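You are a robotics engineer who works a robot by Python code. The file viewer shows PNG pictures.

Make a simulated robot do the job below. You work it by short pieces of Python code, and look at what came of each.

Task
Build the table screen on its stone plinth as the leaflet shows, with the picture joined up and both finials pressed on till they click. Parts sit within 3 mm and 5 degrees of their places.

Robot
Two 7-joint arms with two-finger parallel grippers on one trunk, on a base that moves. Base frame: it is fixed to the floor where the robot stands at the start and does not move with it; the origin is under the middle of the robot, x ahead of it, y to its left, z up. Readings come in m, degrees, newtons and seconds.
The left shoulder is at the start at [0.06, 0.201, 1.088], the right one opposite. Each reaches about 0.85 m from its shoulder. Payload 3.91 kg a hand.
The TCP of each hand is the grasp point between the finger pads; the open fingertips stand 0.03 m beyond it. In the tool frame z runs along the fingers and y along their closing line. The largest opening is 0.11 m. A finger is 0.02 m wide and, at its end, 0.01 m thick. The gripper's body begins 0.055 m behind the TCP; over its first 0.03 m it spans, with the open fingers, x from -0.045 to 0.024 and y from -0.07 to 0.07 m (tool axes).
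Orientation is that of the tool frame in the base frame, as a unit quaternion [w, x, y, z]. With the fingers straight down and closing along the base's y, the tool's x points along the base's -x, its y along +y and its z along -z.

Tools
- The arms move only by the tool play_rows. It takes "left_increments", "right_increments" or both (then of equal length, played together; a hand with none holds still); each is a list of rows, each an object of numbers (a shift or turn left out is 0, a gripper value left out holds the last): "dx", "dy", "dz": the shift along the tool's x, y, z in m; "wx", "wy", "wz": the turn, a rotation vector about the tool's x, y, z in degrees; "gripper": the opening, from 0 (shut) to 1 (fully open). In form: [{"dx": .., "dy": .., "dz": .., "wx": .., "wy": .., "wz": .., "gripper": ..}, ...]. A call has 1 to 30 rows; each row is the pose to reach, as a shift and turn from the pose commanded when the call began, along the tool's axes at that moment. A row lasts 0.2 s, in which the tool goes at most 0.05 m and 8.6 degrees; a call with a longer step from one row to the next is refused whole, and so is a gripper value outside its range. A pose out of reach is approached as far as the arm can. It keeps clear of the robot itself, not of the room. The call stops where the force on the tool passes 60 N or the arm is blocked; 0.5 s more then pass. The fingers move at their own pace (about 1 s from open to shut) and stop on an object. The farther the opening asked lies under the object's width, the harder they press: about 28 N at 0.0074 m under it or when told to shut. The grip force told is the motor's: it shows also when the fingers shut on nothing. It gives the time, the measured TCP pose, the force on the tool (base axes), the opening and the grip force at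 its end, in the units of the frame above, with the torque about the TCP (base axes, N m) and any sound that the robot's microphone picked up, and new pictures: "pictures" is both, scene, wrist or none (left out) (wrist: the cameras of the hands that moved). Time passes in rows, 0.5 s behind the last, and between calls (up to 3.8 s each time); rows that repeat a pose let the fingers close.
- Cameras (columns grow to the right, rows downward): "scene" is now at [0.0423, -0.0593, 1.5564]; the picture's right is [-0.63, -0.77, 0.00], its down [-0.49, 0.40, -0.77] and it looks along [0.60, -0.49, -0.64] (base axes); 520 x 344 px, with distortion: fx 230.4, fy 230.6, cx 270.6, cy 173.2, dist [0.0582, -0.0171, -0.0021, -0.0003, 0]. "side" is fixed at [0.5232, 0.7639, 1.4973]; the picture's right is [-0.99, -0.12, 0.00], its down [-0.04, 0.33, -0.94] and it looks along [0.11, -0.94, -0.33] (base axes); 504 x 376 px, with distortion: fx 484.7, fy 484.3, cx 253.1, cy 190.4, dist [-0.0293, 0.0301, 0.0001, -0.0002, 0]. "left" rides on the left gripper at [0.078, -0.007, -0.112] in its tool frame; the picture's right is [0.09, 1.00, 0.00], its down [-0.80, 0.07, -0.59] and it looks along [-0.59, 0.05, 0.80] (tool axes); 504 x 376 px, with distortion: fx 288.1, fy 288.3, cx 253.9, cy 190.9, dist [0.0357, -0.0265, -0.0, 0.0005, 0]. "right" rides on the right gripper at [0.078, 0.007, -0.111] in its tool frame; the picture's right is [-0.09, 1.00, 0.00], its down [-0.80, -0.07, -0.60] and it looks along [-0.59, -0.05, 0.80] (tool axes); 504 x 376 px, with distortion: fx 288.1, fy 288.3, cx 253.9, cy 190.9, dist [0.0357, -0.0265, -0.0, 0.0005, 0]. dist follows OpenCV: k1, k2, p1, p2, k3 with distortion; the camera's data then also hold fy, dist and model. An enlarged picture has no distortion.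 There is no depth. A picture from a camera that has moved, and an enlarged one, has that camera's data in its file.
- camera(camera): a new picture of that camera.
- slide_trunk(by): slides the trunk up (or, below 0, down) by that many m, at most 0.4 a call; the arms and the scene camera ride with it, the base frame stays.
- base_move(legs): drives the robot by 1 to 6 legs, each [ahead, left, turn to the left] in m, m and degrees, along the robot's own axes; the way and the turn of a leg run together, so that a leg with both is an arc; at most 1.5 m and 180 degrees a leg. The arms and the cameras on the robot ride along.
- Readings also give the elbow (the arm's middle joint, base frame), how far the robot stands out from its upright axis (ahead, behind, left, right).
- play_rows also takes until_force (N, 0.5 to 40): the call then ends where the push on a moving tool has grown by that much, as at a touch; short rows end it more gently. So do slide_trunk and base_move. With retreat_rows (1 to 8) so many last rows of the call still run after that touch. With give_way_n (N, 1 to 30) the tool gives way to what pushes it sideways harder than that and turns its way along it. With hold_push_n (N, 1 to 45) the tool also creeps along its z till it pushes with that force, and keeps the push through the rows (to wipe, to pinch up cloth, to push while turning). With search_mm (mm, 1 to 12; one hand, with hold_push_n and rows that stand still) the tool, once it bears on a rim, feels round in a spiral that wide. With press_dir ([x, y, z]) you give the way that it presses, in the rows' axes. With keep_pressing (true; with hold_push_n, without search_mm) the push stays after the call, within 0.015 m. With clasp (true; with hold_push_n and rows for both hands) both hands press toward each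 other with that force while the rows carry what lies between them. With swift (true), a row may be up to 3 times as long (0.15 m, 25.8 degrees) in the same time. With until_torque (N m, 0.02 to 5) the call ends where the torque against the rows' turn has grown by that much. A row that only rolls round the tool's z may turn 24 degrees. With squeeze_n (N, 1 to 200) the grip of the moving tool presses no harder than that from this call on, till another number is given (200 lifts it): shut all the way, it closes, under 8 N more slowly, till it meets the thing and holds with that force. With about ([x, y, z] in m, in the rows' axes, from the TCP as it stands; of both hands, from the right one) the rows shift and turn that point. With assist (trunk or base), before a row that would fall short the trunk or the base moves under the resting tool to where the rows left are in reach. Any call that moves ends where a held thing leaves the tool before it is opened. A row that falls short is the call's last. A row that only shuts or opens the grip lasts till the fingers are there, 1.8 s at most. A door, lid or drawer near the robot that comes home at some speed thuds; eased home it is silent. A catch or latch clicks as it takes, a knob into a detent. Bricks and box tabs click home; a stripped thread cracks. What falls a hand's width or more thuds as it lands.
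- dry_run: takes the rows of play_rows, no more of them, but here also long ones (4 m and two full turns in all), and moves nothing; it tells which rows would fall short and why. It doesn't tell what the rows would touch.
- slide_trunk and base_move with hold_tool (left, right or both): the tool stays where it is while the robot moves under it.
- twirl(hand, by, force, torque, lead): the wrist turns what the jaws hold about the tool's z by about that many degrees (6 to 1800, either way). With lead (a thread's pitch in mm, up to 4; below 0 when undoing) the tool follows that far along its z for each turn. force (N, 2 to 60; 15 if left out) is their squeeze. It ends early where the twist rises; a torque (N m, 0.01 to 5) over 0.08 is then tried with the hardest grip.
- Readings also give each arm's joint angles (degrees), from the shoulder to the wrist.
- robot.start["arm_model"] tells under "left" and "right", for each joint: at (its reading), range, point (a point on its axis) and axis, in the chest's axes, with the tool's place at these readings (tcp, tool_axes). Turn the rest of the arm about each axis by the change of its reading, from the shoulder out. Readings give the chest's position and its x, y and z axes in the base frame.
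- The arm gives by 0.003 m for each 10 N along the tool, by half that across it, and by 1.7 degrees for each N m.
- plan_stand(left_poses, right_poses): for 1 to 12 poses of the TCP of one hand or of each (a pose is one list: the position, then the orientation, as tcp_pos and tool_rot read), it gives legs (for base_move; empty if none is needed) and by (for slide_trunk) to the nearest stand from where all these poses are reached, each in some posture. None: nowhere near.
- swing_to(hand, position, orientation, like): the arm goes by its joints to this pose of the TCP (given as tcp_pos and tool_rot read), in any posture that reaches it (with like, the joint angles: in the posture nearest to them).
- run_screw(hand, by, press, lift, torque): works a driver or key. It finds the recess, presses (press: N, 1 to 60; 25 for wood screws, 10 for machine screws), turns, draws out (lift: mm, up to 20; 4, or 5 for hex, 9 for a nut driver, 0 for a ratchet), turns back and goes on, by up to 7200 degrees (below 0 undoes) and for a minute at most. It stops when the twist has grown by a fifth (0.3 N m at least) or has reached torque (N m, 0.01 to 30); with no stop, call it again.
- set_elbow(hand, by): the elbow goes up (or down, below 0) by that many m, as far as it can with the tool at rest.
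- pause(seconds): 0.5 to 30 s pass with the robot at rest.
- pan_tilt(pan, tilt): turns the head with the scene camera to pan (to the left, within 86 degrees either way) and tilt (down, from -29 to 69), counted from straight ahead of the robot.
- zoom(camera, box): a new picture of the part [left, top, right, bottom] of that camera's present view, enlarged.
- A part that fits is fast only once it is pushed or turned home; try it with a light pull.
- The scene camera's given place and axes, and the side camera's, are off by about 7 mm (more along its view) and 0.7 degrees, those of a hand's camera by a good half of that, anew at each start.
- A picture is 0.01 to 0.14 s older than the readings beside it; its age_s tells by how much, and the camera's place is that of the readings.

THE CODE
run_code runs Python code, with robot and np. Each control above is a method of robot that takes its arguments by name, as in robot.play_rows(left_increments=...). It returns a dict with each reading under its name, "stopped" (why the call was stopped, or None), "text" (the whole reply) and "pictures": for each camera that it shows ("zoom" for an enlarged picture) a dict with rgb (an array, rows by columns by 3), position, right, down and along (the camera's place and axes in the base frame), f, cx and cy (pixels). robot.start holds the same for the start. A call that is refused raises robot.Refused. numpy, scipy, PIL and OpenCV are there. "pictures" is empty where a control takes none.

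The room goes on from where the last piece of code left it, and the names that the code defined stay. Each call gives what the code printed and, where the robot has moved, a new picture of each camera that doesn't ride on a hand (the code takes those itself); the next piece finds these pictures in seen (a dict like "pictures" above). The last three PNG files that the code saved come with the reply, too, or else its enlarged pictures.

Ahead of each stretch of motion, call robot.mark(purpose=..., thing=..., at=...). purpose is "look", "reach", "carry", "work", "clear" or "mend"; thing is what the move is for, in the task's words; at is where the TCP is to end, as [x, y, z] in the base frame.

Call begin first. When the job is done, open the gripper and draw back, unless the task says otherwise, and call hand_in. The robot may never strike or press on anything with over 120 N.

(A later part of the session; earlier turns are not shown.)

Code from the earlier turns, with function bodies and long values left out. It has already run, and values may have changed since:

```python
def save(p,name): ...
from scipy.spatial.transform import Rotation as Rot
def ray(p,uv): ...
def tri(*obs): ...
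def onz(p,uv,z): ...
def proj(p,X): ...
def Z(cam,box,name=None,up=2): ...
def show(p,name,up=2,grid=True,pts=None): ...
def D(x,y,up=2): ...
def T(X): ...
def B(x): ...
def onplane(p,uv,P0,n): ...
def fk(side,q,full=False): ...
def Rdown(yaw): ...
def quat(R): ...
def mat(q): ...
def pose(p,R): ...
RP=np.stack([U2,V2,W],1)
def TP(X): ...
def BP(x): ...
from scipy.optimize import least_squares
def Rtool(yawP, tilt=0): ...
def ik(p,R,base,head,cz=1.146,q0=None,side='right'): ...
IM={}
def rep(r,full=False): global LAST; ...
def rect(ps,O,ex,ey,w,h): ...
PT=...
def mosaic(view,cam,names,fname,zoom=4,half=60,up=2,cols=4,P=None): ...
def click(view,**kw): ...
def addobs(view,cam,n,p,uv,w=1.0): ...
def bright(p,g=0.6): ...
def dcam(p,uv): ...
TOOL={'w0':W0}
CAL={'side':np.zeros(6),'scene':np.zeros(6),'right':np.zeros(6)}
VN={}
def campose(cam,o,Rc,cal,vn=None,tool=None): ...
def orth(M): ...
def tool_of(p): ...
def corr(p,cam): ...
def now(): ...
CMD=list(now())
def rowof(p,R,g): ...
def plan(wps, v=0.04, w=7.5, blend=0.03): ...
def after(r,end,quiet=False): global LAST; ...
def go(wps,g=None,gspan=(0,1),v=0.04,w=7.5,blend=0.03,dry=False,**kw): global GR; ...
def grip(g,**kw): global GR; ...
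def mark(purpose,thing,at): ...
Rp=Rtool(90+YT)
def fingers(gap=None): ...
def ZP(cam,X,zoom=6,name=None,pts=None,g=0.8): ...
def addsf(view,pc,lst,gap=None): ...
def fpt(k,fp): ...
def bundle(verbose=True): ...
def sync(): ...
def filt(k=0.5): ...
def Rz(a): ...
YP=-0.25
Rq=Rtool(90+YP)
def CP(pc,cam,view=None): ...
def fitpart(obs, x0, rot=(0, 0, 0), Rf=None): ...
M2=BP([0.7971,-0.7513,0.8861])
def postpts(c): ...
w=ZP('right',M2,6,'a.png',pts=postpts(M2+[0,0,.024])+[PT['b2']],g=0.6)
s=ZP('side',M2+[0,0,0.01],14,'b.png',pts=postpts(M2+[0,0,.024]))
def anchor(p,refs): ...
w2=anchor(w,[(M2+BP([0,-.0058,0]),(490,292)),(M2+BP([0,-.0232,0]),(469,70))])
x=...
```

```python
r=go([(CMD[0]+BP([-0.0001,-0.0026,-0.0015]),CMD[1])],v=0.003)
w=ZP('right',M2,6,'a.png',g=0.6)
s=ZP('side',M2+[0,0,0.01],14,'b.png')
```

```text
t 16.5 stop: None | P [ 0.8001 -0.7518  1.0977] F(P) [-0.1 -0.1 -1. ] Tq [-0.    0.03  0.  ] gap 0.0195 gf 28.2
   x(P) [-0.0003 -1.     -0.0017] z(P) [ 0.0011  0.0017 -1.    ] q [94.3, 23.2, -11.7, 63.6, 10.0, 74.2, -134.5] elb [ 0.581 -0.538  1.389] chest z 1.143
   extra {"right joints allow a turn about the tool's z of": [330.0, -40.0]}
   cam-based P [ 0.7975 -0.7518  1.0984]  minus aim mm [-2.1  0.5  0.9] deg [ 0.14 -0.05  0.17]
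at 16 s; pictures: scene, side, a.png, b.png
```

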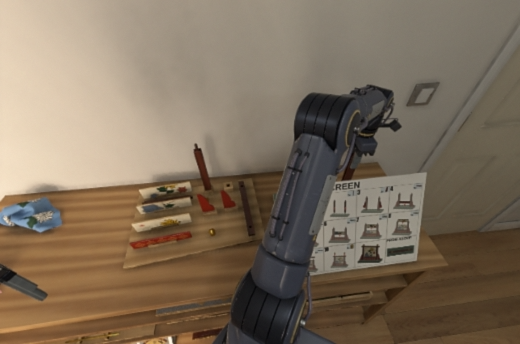

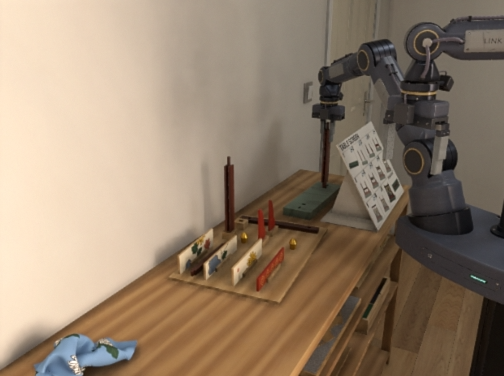

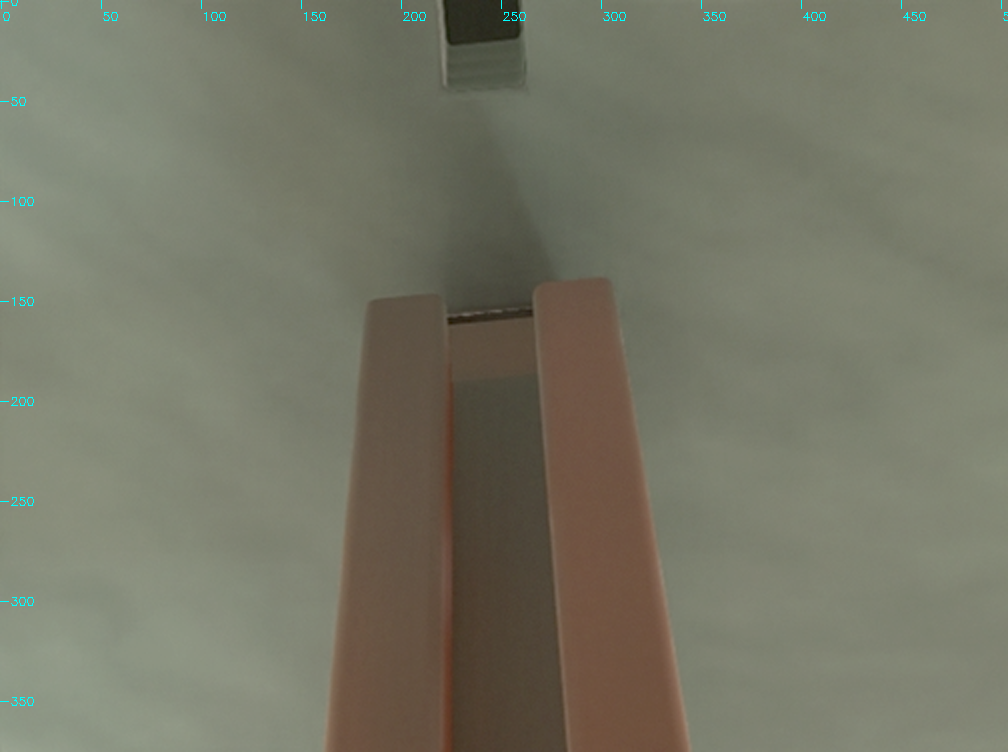

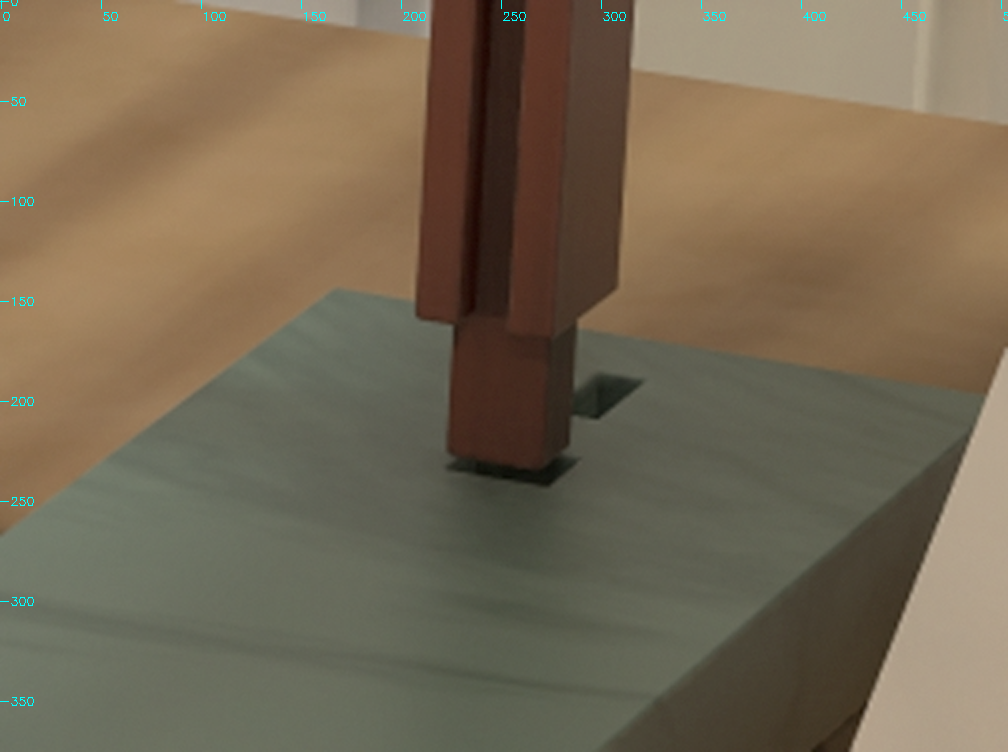

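```python
p0=CMD[0].copy()
r=go([(p0+BP([-0.001,0.0001,-0.001]),CMD[1]),(p0+BP([-0.001,0.0001,-0.027]),CMD[1])],v=0.004,until_force=8)
print(r['text'][-300:])
w=ZP('right',M2,6,'a.png',g=0.6)
s=ZP('side',M2+[0,0,0.01],14,'b.png')
```

```text
t 19.3 stop: stopped in row 10 (right hand): the force on the tool changed by as much as was asked; the commanded pose now lies on the row's line, as far along as the tool got | P [ 0.7979 -0.7502  1.075 ] F(P) [-0.4 -0.3  0. ] Tq [-0.07  0.01 -0.02] gap 0.0195 gf 28.0
   x(P) [-0.0003 -1.      0.    ] z(P) [ 0.  0. -1.] q [94.0, 24.3, -11.6, 65.9, 10.1, 70.7, -134.6] elb [ 0.589 -0.546  1.386] chest z 1.1429
   extra {"right joints allow a turn about the tool's z of": [330.0, -40.0], 'stopped in row 10 (right hand)': "the force on the tool changed by as much as was asked; the commanded pose now lies on the row's line, as far along as the tool got"}
   cam-based P [ 0.798  -0.7519  1.0748]  minus aim mm [-0.5  0.3  4.3] deg [-0.04  0.09  0.06]
-0.4151, 1.1429]
chest axes: [[0.7795, 0.6264, -0.0006], [-0.6264, 0.7795, 0.0015], [0.0014, -0.0008, 1.0]]
head pan, tilt: [-68.1, 45.0]
stopped in row 10 (right hand): the force on the tool changed by as much as was asked; the commanded pose now lies on the row's line, as far along as the tool got
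at 19 s; pictures: scene, side, a.png, b.png
```

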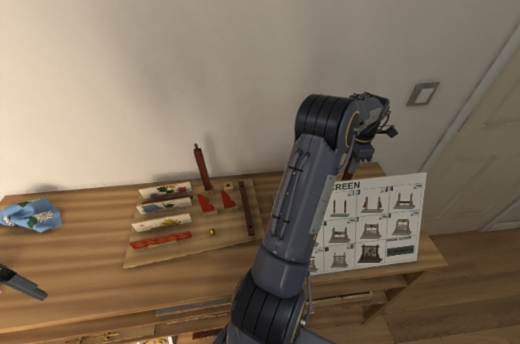

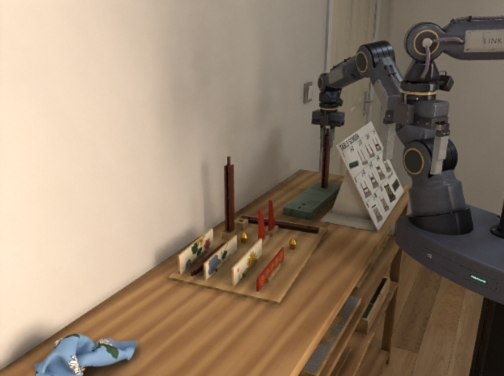

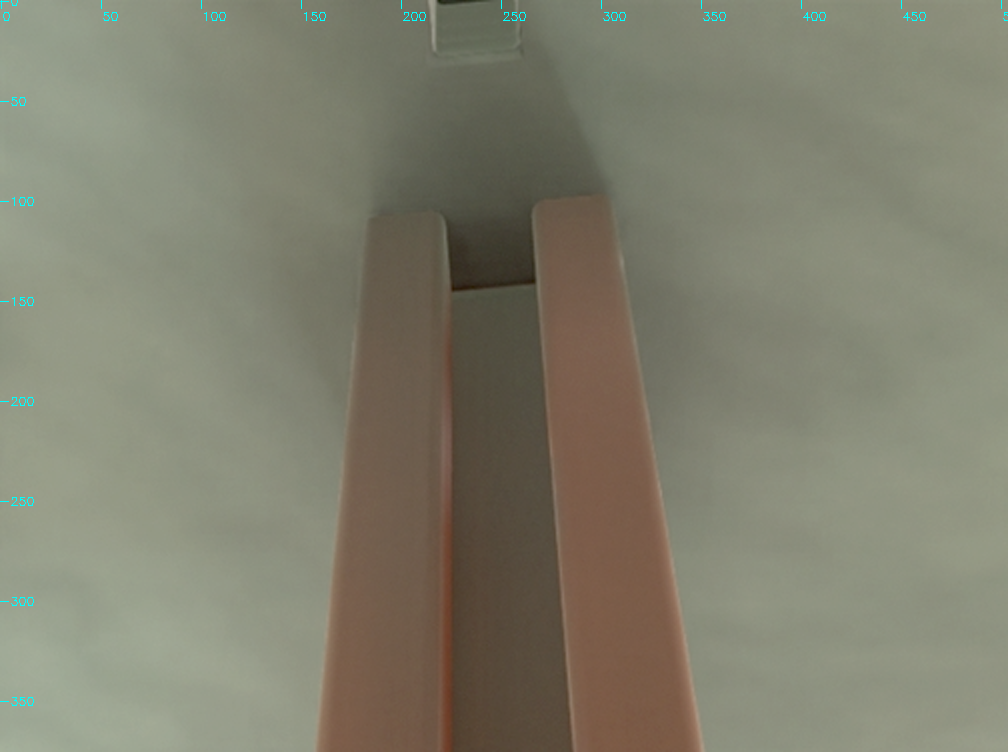

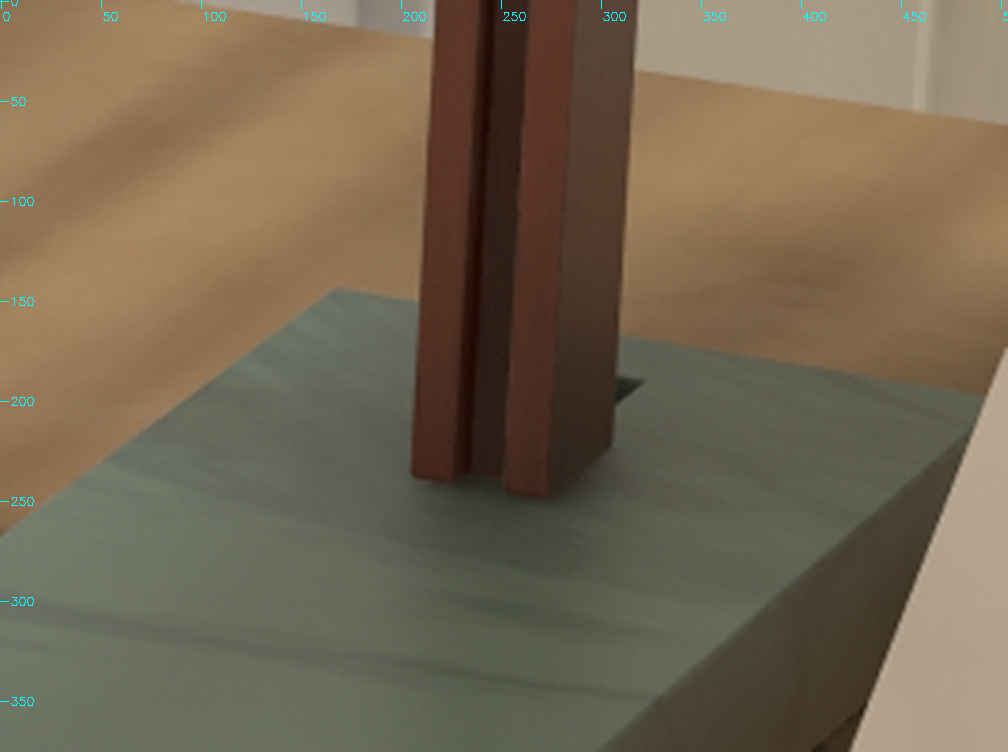

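```python
up=CMD[0].copy();up[2]=1.165
mark('clear','post',up)
r=grip(0.32)
r=go([(up,CMD[1])],v=0.035)
PT['pegR']=M2+[0,0,0.2305]
mosaic('w4','right',['pegR','b2','pl_br','m1','b1','pl_bl','pl_fl'],'a.png');TOOL['w4']=now()
IM['s4']=ZP('side',PT['pegR'],10,'b.png',pts=fingers()+[PT['pegR']])
filt(0.6)
g1=PT['peg1'].copy();g1[2]=1.08
mark('reach','post',g1)
r=go([(g1+[0,0,0.095],Rp),(g1+[0,0,0.05],Rp)],g=0.36,blend=0.02)
IM['w5']=ZP('right',PT['peg1'],3,'c.png',pts=[PT['peg1']]+fingers())
```

```text
t 20.0 stop: None | P [ 0.7983 -0.75    1.0751] F(P) [ 0.3 -0.1  0.2] Tq [ 0.   -0.01  0.01] gap 0.0351 gf 0.1
   x(P) [-0.0003 -1.      0.0017] z(P) [-0.0011 -0.0017 -1.    ] q [93.9, 24.4, -11.6, 65.9, 10.0, 70.8, -134.5] elb [ 0.589 -0.546  1.386] chest z 1.143
   extra {'left_mean force': [-0.17, 0.07, -0.13], 'right_mean force': [-0.19, -0.03, -0.23], "right joints allow a turn about the tool's z of": [330.0, -40.0]}
   cam-based P [ 0.7984 -0.7517  1.075 ]  minus aim mm [0.3 0.2 0.2] deg [-0.04  0.16  0.06]
t 22.0 stop: None | P [ 0.7988 -0.7503  1.1663] F(P) [0.2 1.4 0. ] Tq [ 0.04 -0.   -0.02] gap 0.0351 gf 0.1
   x(P) [-0.0003 -1.      0.0017] z(P) [-0.0011 -0.0017 -1.    ] q [94.6, 20.4, -12.2, 55.7, 9.5, 84.8, -133.7] elb [ 0.574 -0.532  1.401] chest z 1.143
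   extra {"right joints allow a turn about the tool's z of": [320.0, -40.0]}
   cam-based P [ 0.798  -0.7497  1.1661]  minus aim mm [-0.   2.2  1.1] deg [-0.04  0.1   0.03]
t 26.6 stop: None | P [ 0.9011 -0.2291  1.1295] F(P) [-0.  -0.4  0.5] Tq [0.02 0.03 0.  ] gap 0.0387 gf 0.0
   x(P) [ 0.1   -0.995  0.004] z(P) [ 0.0024 -0.0038 -1.    ] q [36.3, 32.7, 6.9, 54.3, -21.2, 82.9, -65.1] elb [ 0.632 -0.388  1.373] chest z 1.1442
   extra {"right joints allow a turn about the tool's z of": [260.0, -110.0]}
   cam-based P [ 0.8995 -0.2306  1.128 ]  minus aim mm [-2.1  0.4 -2. ] deg [-0.32 -0.07 -0.37]
at 27 s; pictures: scene, side, a.png, b.png, c.png
```

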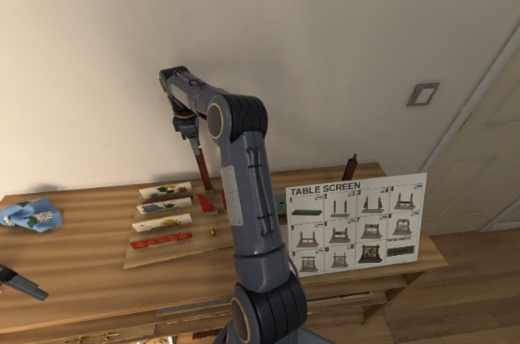

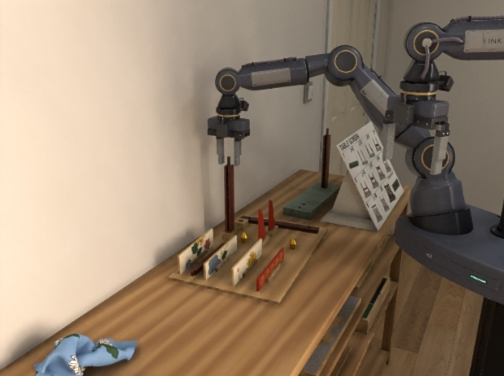

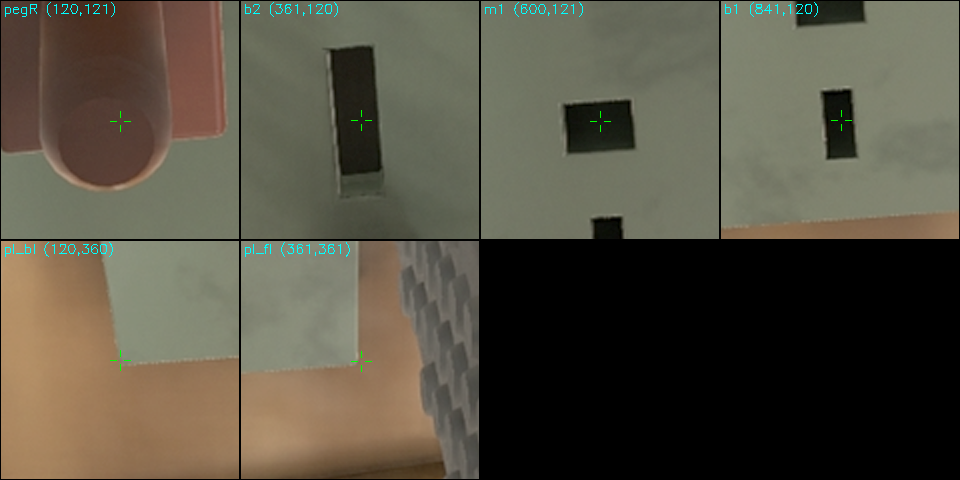

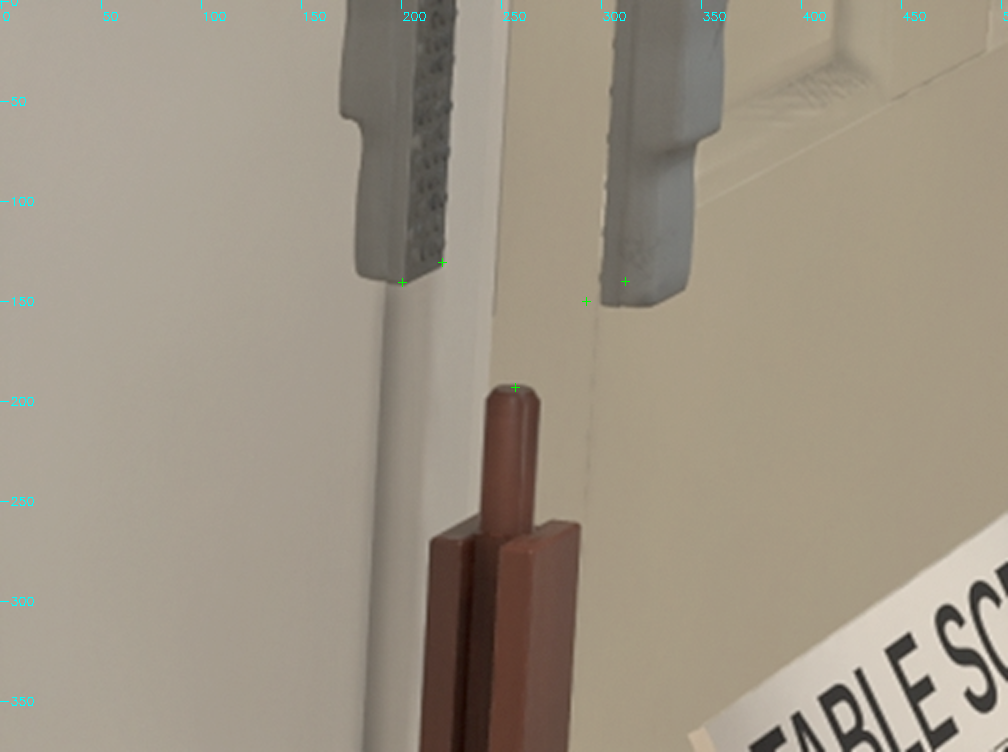

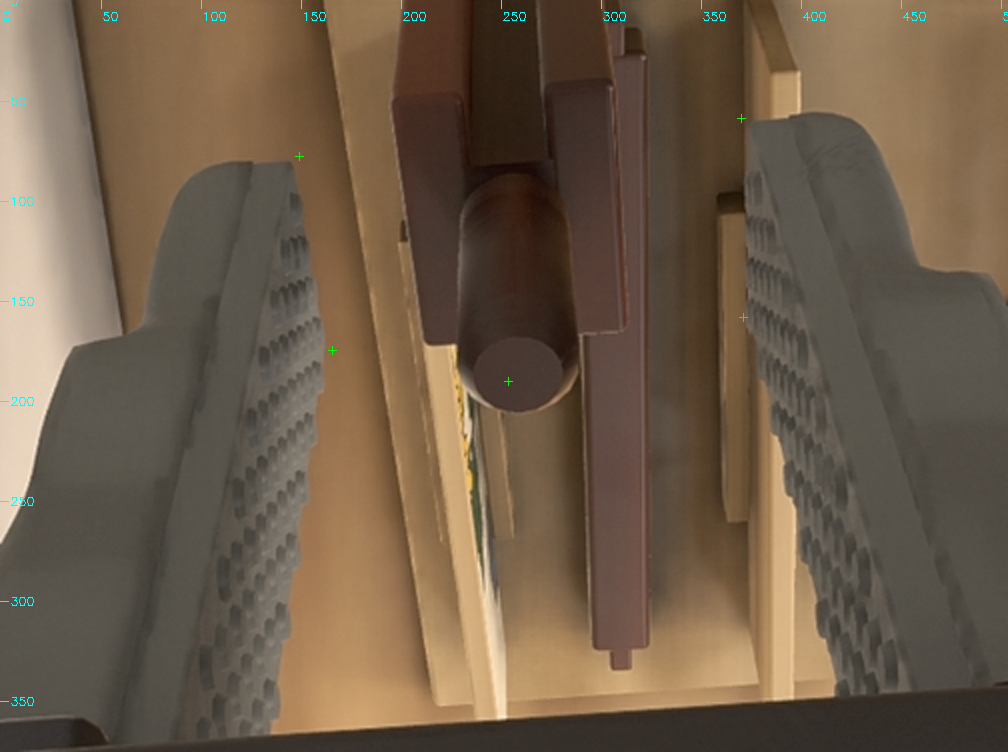

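```python
click('w4',pegR=(105,138),b2=(356,122),m1=(599,126),b1=(839,124),pl_bl=(121,365),pl_fl=(358,365))
addobs('side','side','pegR',IM['s4']['raw'],D(514,388))
addsf('w4',IM['s4'],{(-1,-1):(401,285),(1,-1):(442,265),(-1,1):(601,306)},gap=0.0351)
TOOL['w5']=now();addobs('w5','right','peg1',IM['w5']['raw'],D(518,374));addobs('w5','right','botTR',IM['w5']['raw'],D(786,72))
bundle()
for n in ['m1','m2','b1','b2','pl_bl','pl_fl','pl_br','peg1','pegR']: print(n,TP(PT[n]))
def syncv(v):
    CMD[0]=TOOL[v][0]+VN[v][:3];R=Rot.from_rotvec(VN[v][3:]).as_matrix()@TOOL[v][1]
    CMD[1]=Rot.from_rotvec(0.5*Rot.from_matrix(R@CMD[1].T).as_rotvec()).as_matrix()@CMD[1]
syncv('w5')
g1=PT['peg1'].copy();g1[2]=1.08
r=go([(g1,Rp)],g=0.30,v=0.03)
r=grip(0.0)
```

```text
rms 0.589030710822555 fing [ 0.5 -0.2 -0.5 -0.2  0.2 -0.1  0.5  0.3 -0.9  0.3 -0.1  0.1  0.1  0.2
 -0.3 -0.4  0.9 -0.1  0.1  0.3 -1.8 -0.3] [ 0.0009  0.0001 -0.0003]
  out c0 botTL [-0.3  3. ]
  out c0 botTR [-0.1 -2.4]
side [-1.1  2.4  3.3] [-0.07  0.13 -0.1 ]
scene [-7.2 -7.1 -5. ] [-0.35  0.07 -0.59]
right [-3.4  2.1  3. ] [0.01 0.   0.26]
c0 [ 0.4 -0.2 -0.1] [0.   0.04 0.04]
c1 [-0.1  0.3  0.5] [-0.01 -0.   -0.02]
w0 [-0.  -0.3 -0.8] [ 0.01  0.   -0.08]
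w1 [0.1 0.2 0.9] [-0.    0.01  0.06]
w2 [-0.5  0.1 -0.1] [0.01 0.03 0.04]
w3 [ 0.3 -0.2 -0. ] [-0.02 -0.04  0.  ]
w4 [-0.4 -0.  -0.2] [-0.02 -0.   -0.02]
w5 [0.5 0.2 0.2] [ 0.01 -0.01 -0.01]
m1 [ 0.7987 -0.5517  0.8869]
m2 [ 0.7979 -0.7514  0.8869]
b1 [ 0.7988 -0.5188  0.8869]
b2 [ 0.7975 -0.7842  0.8869]
pl_bl [ 0.8486 -0.4924  0.8869]
pl_fl [ 0.7491 -0.4918  0.8869]
pl_br [ 0.8476 -0.8118  0.8869]
peg1 [ 0.9013 -0.2312  1.1222]
pegR [ 0.7979 -0.7506  1.117 ]
t 27.8 stop: None | P [ 0.9023 -0.2315  1.0803] F(P) [-0.3 -0.7 -0.4] Tq [0.02 0.01 0.02] gap 0.0325 gf 0.1
   x(P) [ 0.11   -0.9939 -0.0044] z(P) [ 0.0003  0.0045 -1.    ] q [38.3, 34.8, 6.6, 59.1, -20.9, 75.6, -65.5] elb [ 0.642 -0.391  1.363] chest z 1.1442
   extra {"right joints allow a turn about the tool's z of": [260.0, -110.0]}
   cam-based P [ 0.9019 -0.2318  1.0811]  minus aim mm [ 0.7 -0.6  1.1] deg [0.17 0.01 0.2 ]
t 28.6 stop: None | P [ 0.9035 -0.232   1.0817] F(P) [-0.  -1.   1.2] Tq [-0.03 -0.07 -0.02] gap 0.0194 gf 27.7
   x(P) [ 0.11   -0.9939 -0.0016] z(P) [ 0.001   0.0017 -1.    ] q [38.2, 34.8, 6.5, 58.9, -20.9, 75.8, -65.4] elb [ 0.642 -0.391  1.363] chest z 1.1442
   extra {'left_mean force': [0.15, 0.16, -0.06], 'right_mean force': [-0.38, -0.2, 0.48], "right joints allow a turn about the tool's z of": [260.0, -110.0]}
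   cam-based P [ 0.9016 -0.2317  1.0811]  minus aim mm [ 0.4 -0.6  1.1] deg [0.13 0.11 0.11]
at 29 s; pictures: scene, side
```

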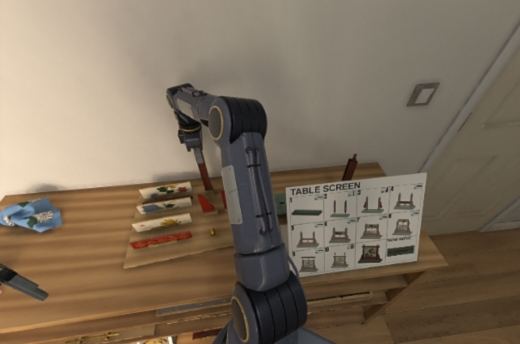

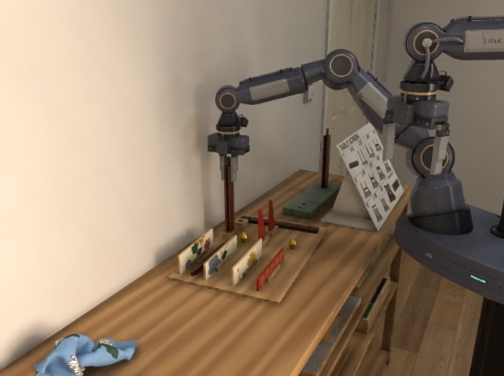

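```python
filt(0.5)
M1=PT['m1'].copy();M2=BP([0.7977,-0.7514,0.8869])
m=M1.copy();m[2]=1.0755
mark('carry','post',m)
r=go([(CMD[0]+[0,0,0.055],Rp),(m+[0,0,0.055],Rq),(m+[0,0,0.0275],Rq)],v=0.035,blend=0.022)
def lookpost(M):
    global w,s
    w=ZP('right',M,6,'a.png',g=0.6,pts=[M+BP([x,-.0058,0]) for x in(-.0074,.0074)])
    s=ZP('side',M+[0,0,0.01],14,'b.png')
lookpost(M1)
```

```text
t 32.1 stop: None | P [ 0.8008 -0.5544  1.1145] F(P) [-0.2 -5.7 25. ] Tq [-0.09 -0.13 -0.02] gap 0.0193 gf 27.8
   x(P) [-0.0076 -0.9999  0.0106] z(P) [ 0.0193 -0.0107 -0.9998] q [68.9, 6.4, -7.8, 88.3, -4.2, 64.6, -104.2] elb [ 0.524 -0.481  1.449] chest z 1.1445
   extra {"right joints allow a turn about the tool's z of": [280.0, -70.0]}
   cam-based P [ 0.801  -0.5555  1.1158]  minus aim mm [ 2.2 -3.7 12.8] deg [-0.52 -1.23 -0.32]
at 32 s; pictures: scene, side, a.png, b.png
```

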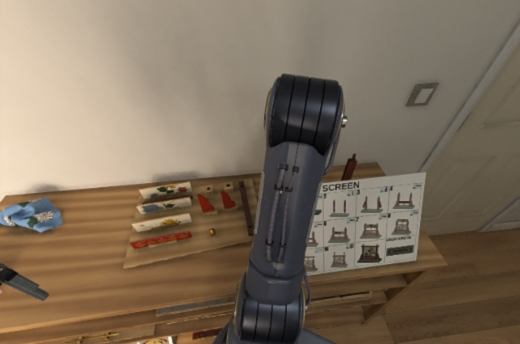

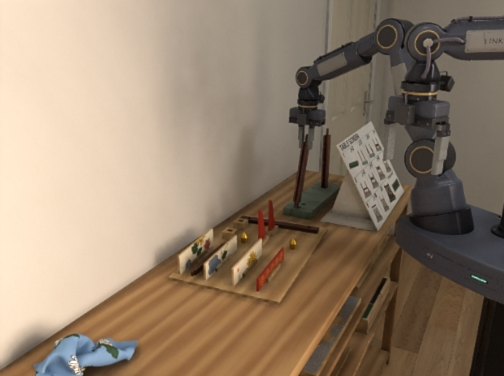

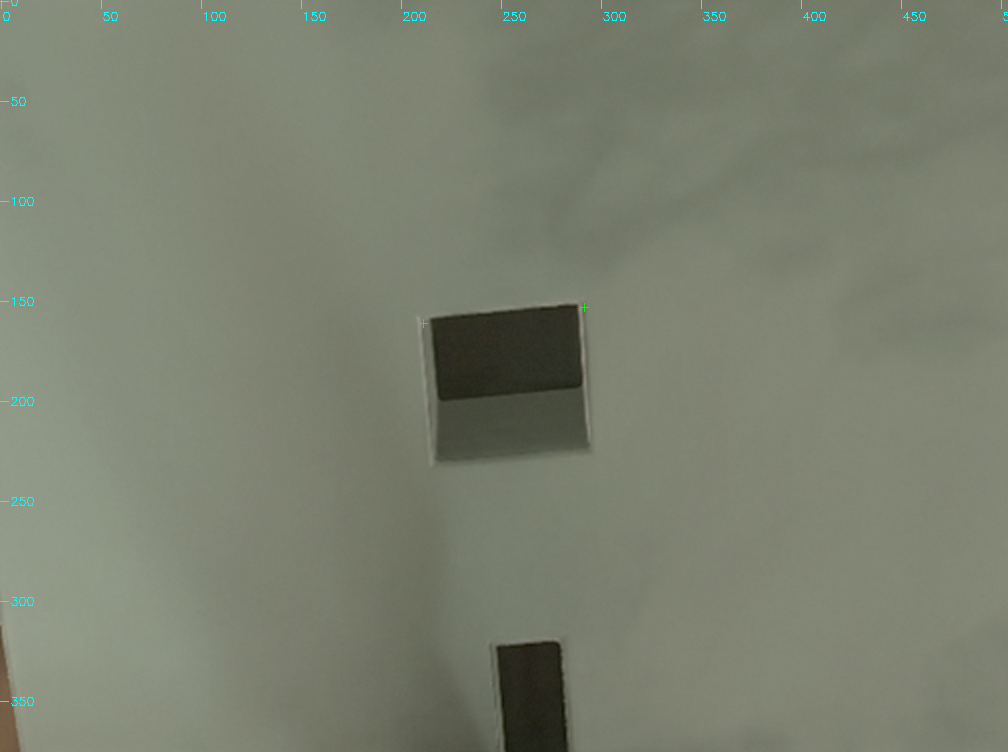

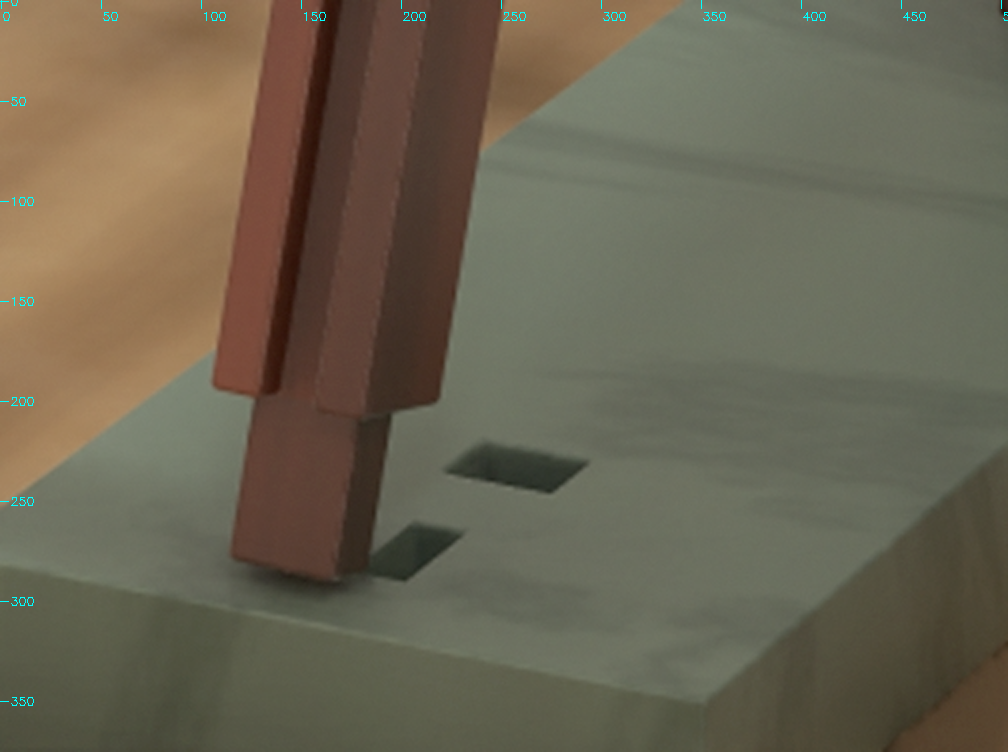

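```python
tp,Rt=now()
IM['x1']=ZP('side',tp+[0,0,-0.01],10,'a.png')
p=robot.camera(camera='right')['pictures']['right'];show(bright(p,0.7),'b.png');IM['x2']=corr(p,'right')
mosaic('side#3','side',['holeB','holeF','fin1','fin2','tray_fl','tray_bl','tray_fr','apronTL','apronTR','topTR','botTR','midTR','pl_bl','pl_fl','pl_br','pegR'],'c.png',zoom=6,half=40,up=3)
```

```text
at 32 s; pictures: a.png, b.png, c.png
```

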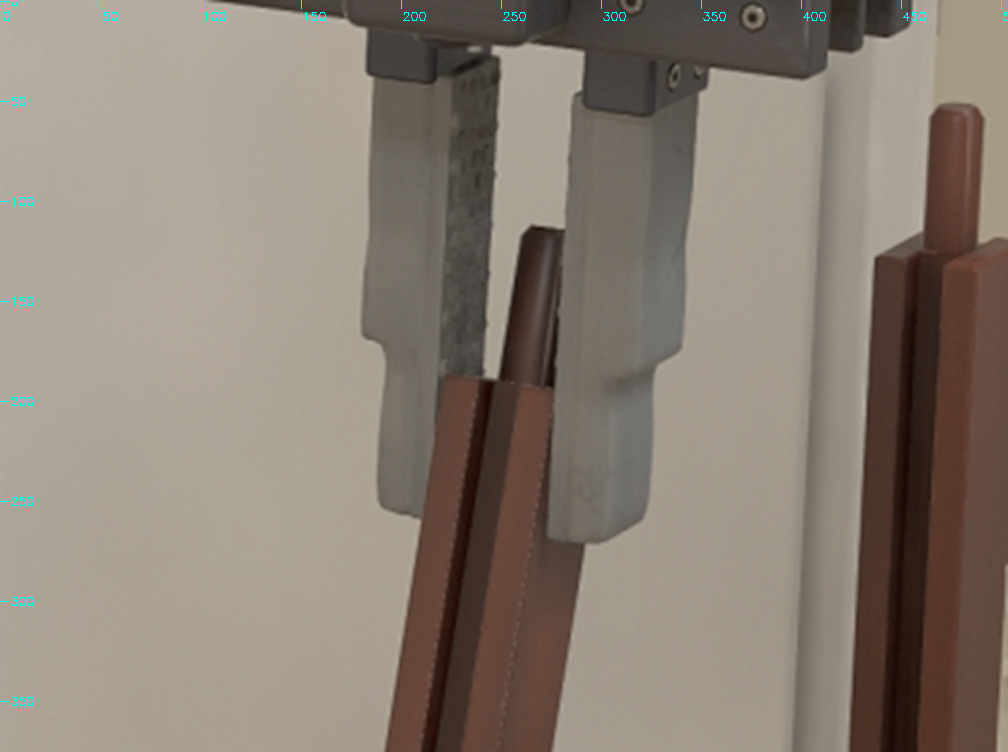

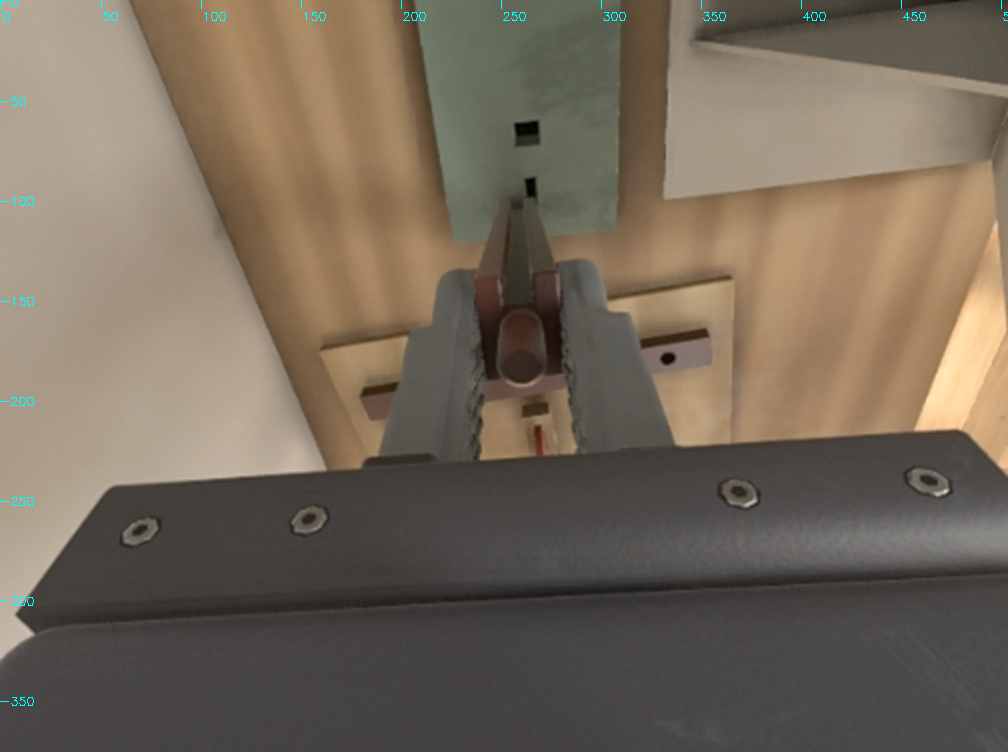

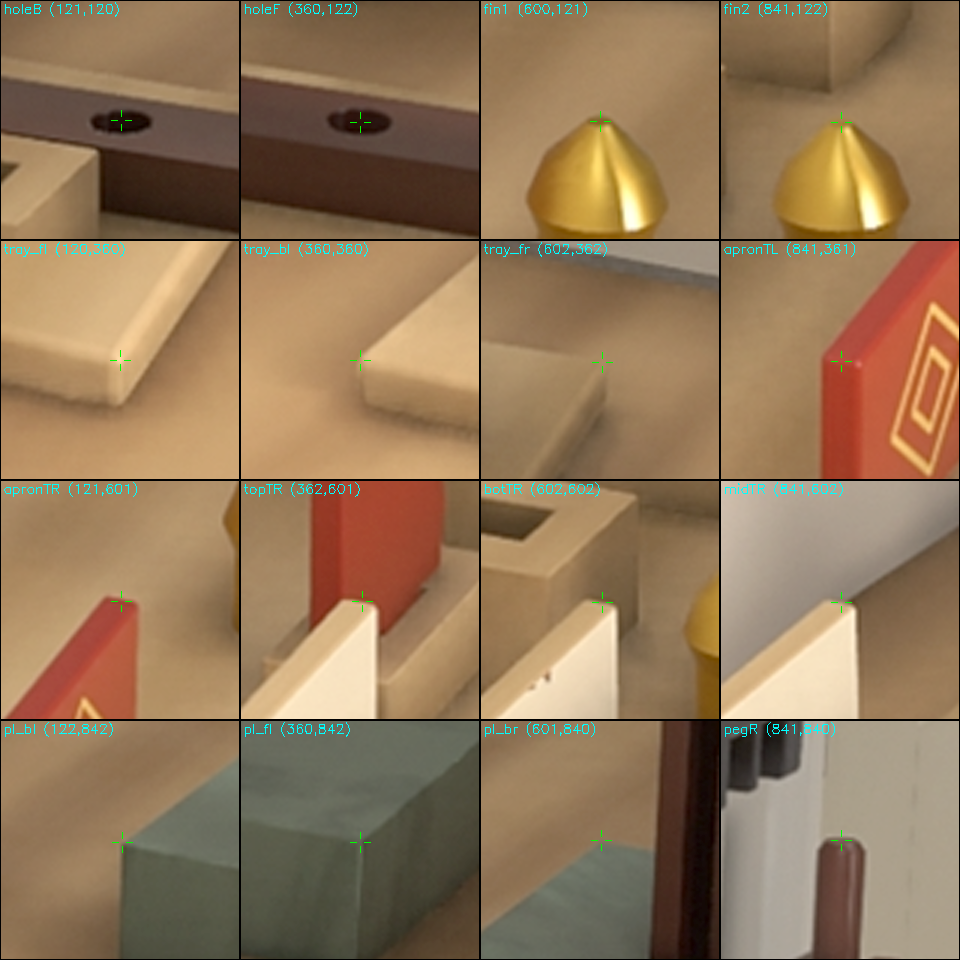

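```python
x1=IM['x1'];x2=IM['x2']
x=fitpart([(s,[.01,.013,0],(212,387)),(s,[-.01,.013,0],(368,418)),(s,[-.01,-.013,0],(439,402)),(s,[.007,.005,-.022],(229,556)),(s,[-.007,.005,-.022],(336,581)),(s,[-.007,-.005,-.022],(369,572)),
(x1,[.01,.013,.203],(445,375)),(x1,[0,0,.2301],(548,229)),(x2,[0,0,.2301],(520,366)),(x2,[.01,-.013,.203],(475,279)),(x2,[-.01,-.013,.203],(558,272)),(x2,[.01,-.013,0],(500,201)),(x2,[-.01,-.013,0],(534,198))],TP(M1),rot=(1,1,1))
Rpost=RP@Rot.from_rotvec(x[3:]).as_matrix();ppost=BP(x[:3])
tp,Rt=now();hp=Rt.T@(ppost-tp);hR=Rt.T@Rpost;print(hp,hR)
tilt=np.degrees(np.arctan2(hR[0,2],-hR[2,2]));print(tilt)
Rm=Rtool(90+YP,-tilt);print(Rm@hR[:,2])
tgt=M1+[0,0,0.03]-Rm@hp;print(TP(tgt))
go([(CMD[0]+[0,0,0.03],CMD[1]),(tgt+[0,0,0.005],Rm),(tgt,Rm)],dry=True)
```

```text
fit [ 0.8063 -0.5101  0.9091] [13.74 -1.78  1.75] res mm [-0.2 -0.2 -0.4  0.   0.2 -0.4  0.1  0.7  0.1  0.6 -0.3  0.6 -0.7 -0.1
  0.4 -1.2  0.6  0.3 -0.4  0.1  0.1 -0.7 -0.3  0.3  0.6 -0.6]
[-0.0473 -0.0004  0.2063] [[-0.0362 -0.9684  0.2469]
 [-0.9993  0.0384  0.0038]
 [-0.0132 -0.2466 -0.969 ]]
14.292566897483333
[-0.0035  0.0014  1.    ]
[ 0.7983 -0.5466  1.1285]
5 rows every row is in reach
at 32 s; pictures: scene, side
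```

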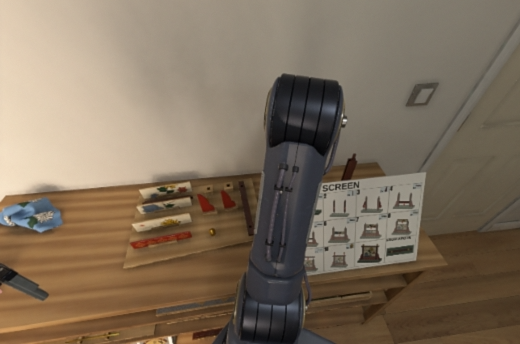

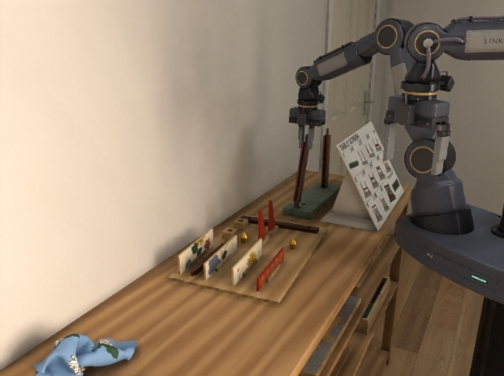

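```python
mark('mend','post',tgt-[0,0,0.03])
r=go([(CMD[0]+[0,0,0.034],CMD[1]),(tgt+[0,0,0.002],Rm)],v=0.012,w=4,blend=0.003)
lookpost(M1)
x1=ZP('side',M1+[0,0,0.21],10,'c.png',pts=[M1+BP([.01,.013,.203+.032]),M1+[0,0,.2301+.032]])
```

```text
t 34.2 stop: None | P [ 0.801  -0.5467  1.1307] F(P) [-0.2  0.9 -0.1] Tq [ 0.    0.   -0.03] gap 0.0192 gf 27.9
   x(P) [-0.0052 -0.9706  0.2407] z(P) [ 0.0047 -0.2407 -0.9706] q [61.7, 4.4, -5.5, 90.0, -23.0, 66.5, -88.2] elb [ 0.512 -0.474  1.449] chest z 1.1446
   extra {"right joints allow a turn about the tool's z of": [260.0, -80.0]}
   cam-based P [ 0.8006 -0.5475  1.1303]  minus aim mm [ 2.3 -0.9 -0.2] deg [ 0.27 -0.29 -0.08]
at 34 s; pictures: scene, side, a.png, b.png, c.png
```

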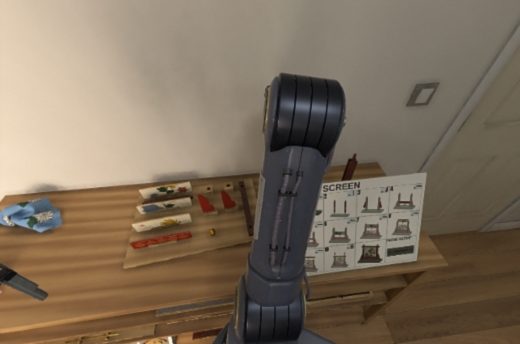

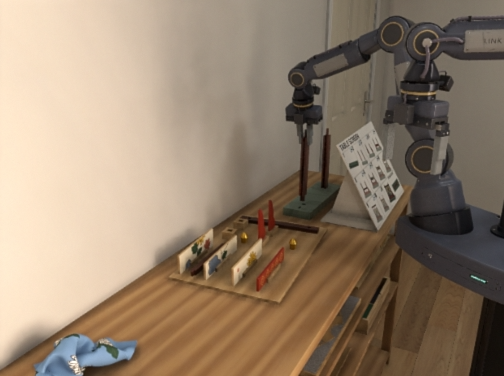

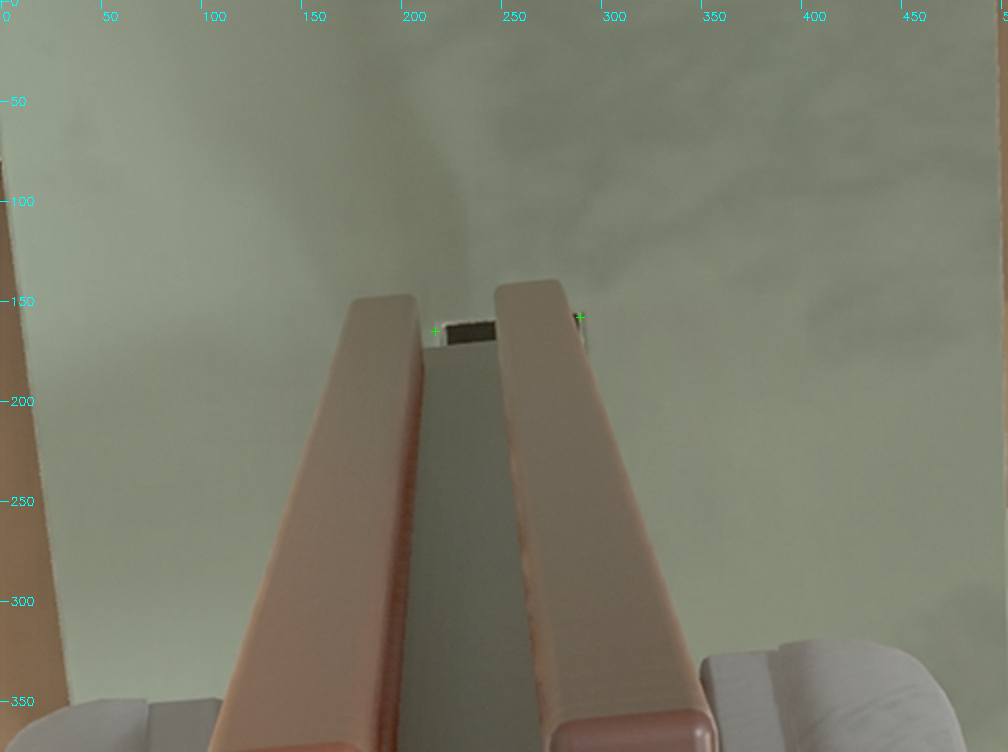

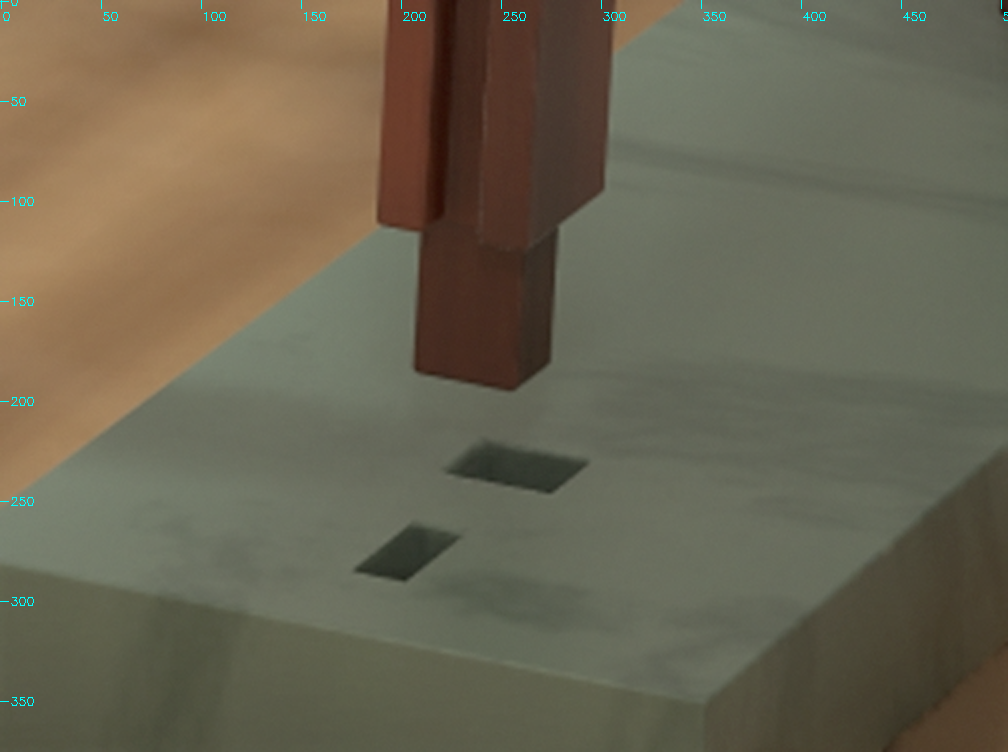

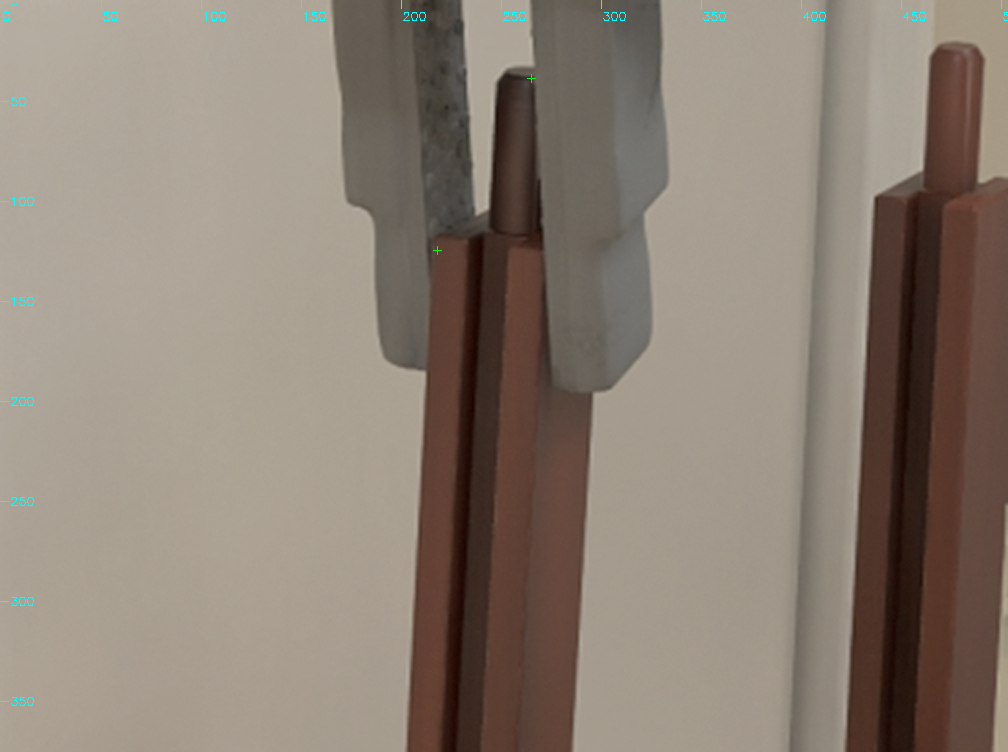

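```python
w2=anchor(w,[(M1+BP([.0074,-.0058,0]),(440,324)),(M1+BP([-.0074,-.0058,0]),(583,312))])
x=fitpart([(w2,[.01,-.013,0],(352,298)),(w2,[-.01,-.013,0],(560,279)),(s,[.01,.013,0],(376,223)),(s,[-.01,.013,0],(529,252)),(s,[-.01,-.013,0],(604,189)),
 (s,[.007,.005,-.022],(413,372)),(s,[-.007,.005,-.022],(515,391)),(s,[-.007,-.005,-.022],(551,363)),(x1,[.01,.013,.203],(433,237)),(x1,[0,0,.2301],(524,70)),(w2,[-.01,-.013,.203],(708,706))],TP(M1),rot=(1,1,0))
off=x[:3]-TP(M1);print(off*1000)
```

```text
anchor [0.5 0.6 0. ]
fit [ 0.8031 -0.5513  0.9207] [ 0.36 -0.69  0.  ] res mm [ 0.  -0.3  0.7 -0.5 -0.5 -0.3 -0.7 -0.2  0.3 -0.2 -0.1  0.2  0.3  0.4
 -0.2  0.8 -0.8 -0.1  0.1 -0.7  0.7 -0.1]
[ 4.3483  0.4516 33.7557]
at 34 s; pictures: none, as the robot has not moved
```

```python
def adj(dP,rotP=(0,0,0),about=None):
    Rr=Rot.from_rotvec(BP(np.radians(rotP))).as_matrix();c=CMD[0] if about is None else about
    return (c+Rr@(CMD[0]-c)+BP(dP),Rr@CMD[1])
r=go([adj([-0.0044,-0.0006,-0.0095],(-0.25,0.5,0),BP(x[:3])-[0,0,.022])],v=0.006)
lookpost(M1)
```

```text
t 35.3 stop: None | P [ 0.7978 -0.5467  1.1213] F(P) [-0.8 -0.3 -1.3] Tq [-0.03  0.01  0.01] gap 0.0192 gf 28.1
   x(P) [-0.0007 -0.9689  0.2476] z(P) [-0.0093 -0.2476 -0.9688] q [61.5, 5.1, -5.7, 91.2, -23.7, 65.6, -87.4] elb [ 0.517 -0.473  1.448] chest z 1.1446
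   extra {"right joints allow a turn about the tool's z of": [260.0, -80.0]}
   cam-based P [ 0.7984 -0.5482  1.1213]  minus aim mm [ 2.5 -2.   0.3] deg [ 0.07 -0.09 -0.09]
at 35 s; pictures: scene, side, a.png, b.png
```

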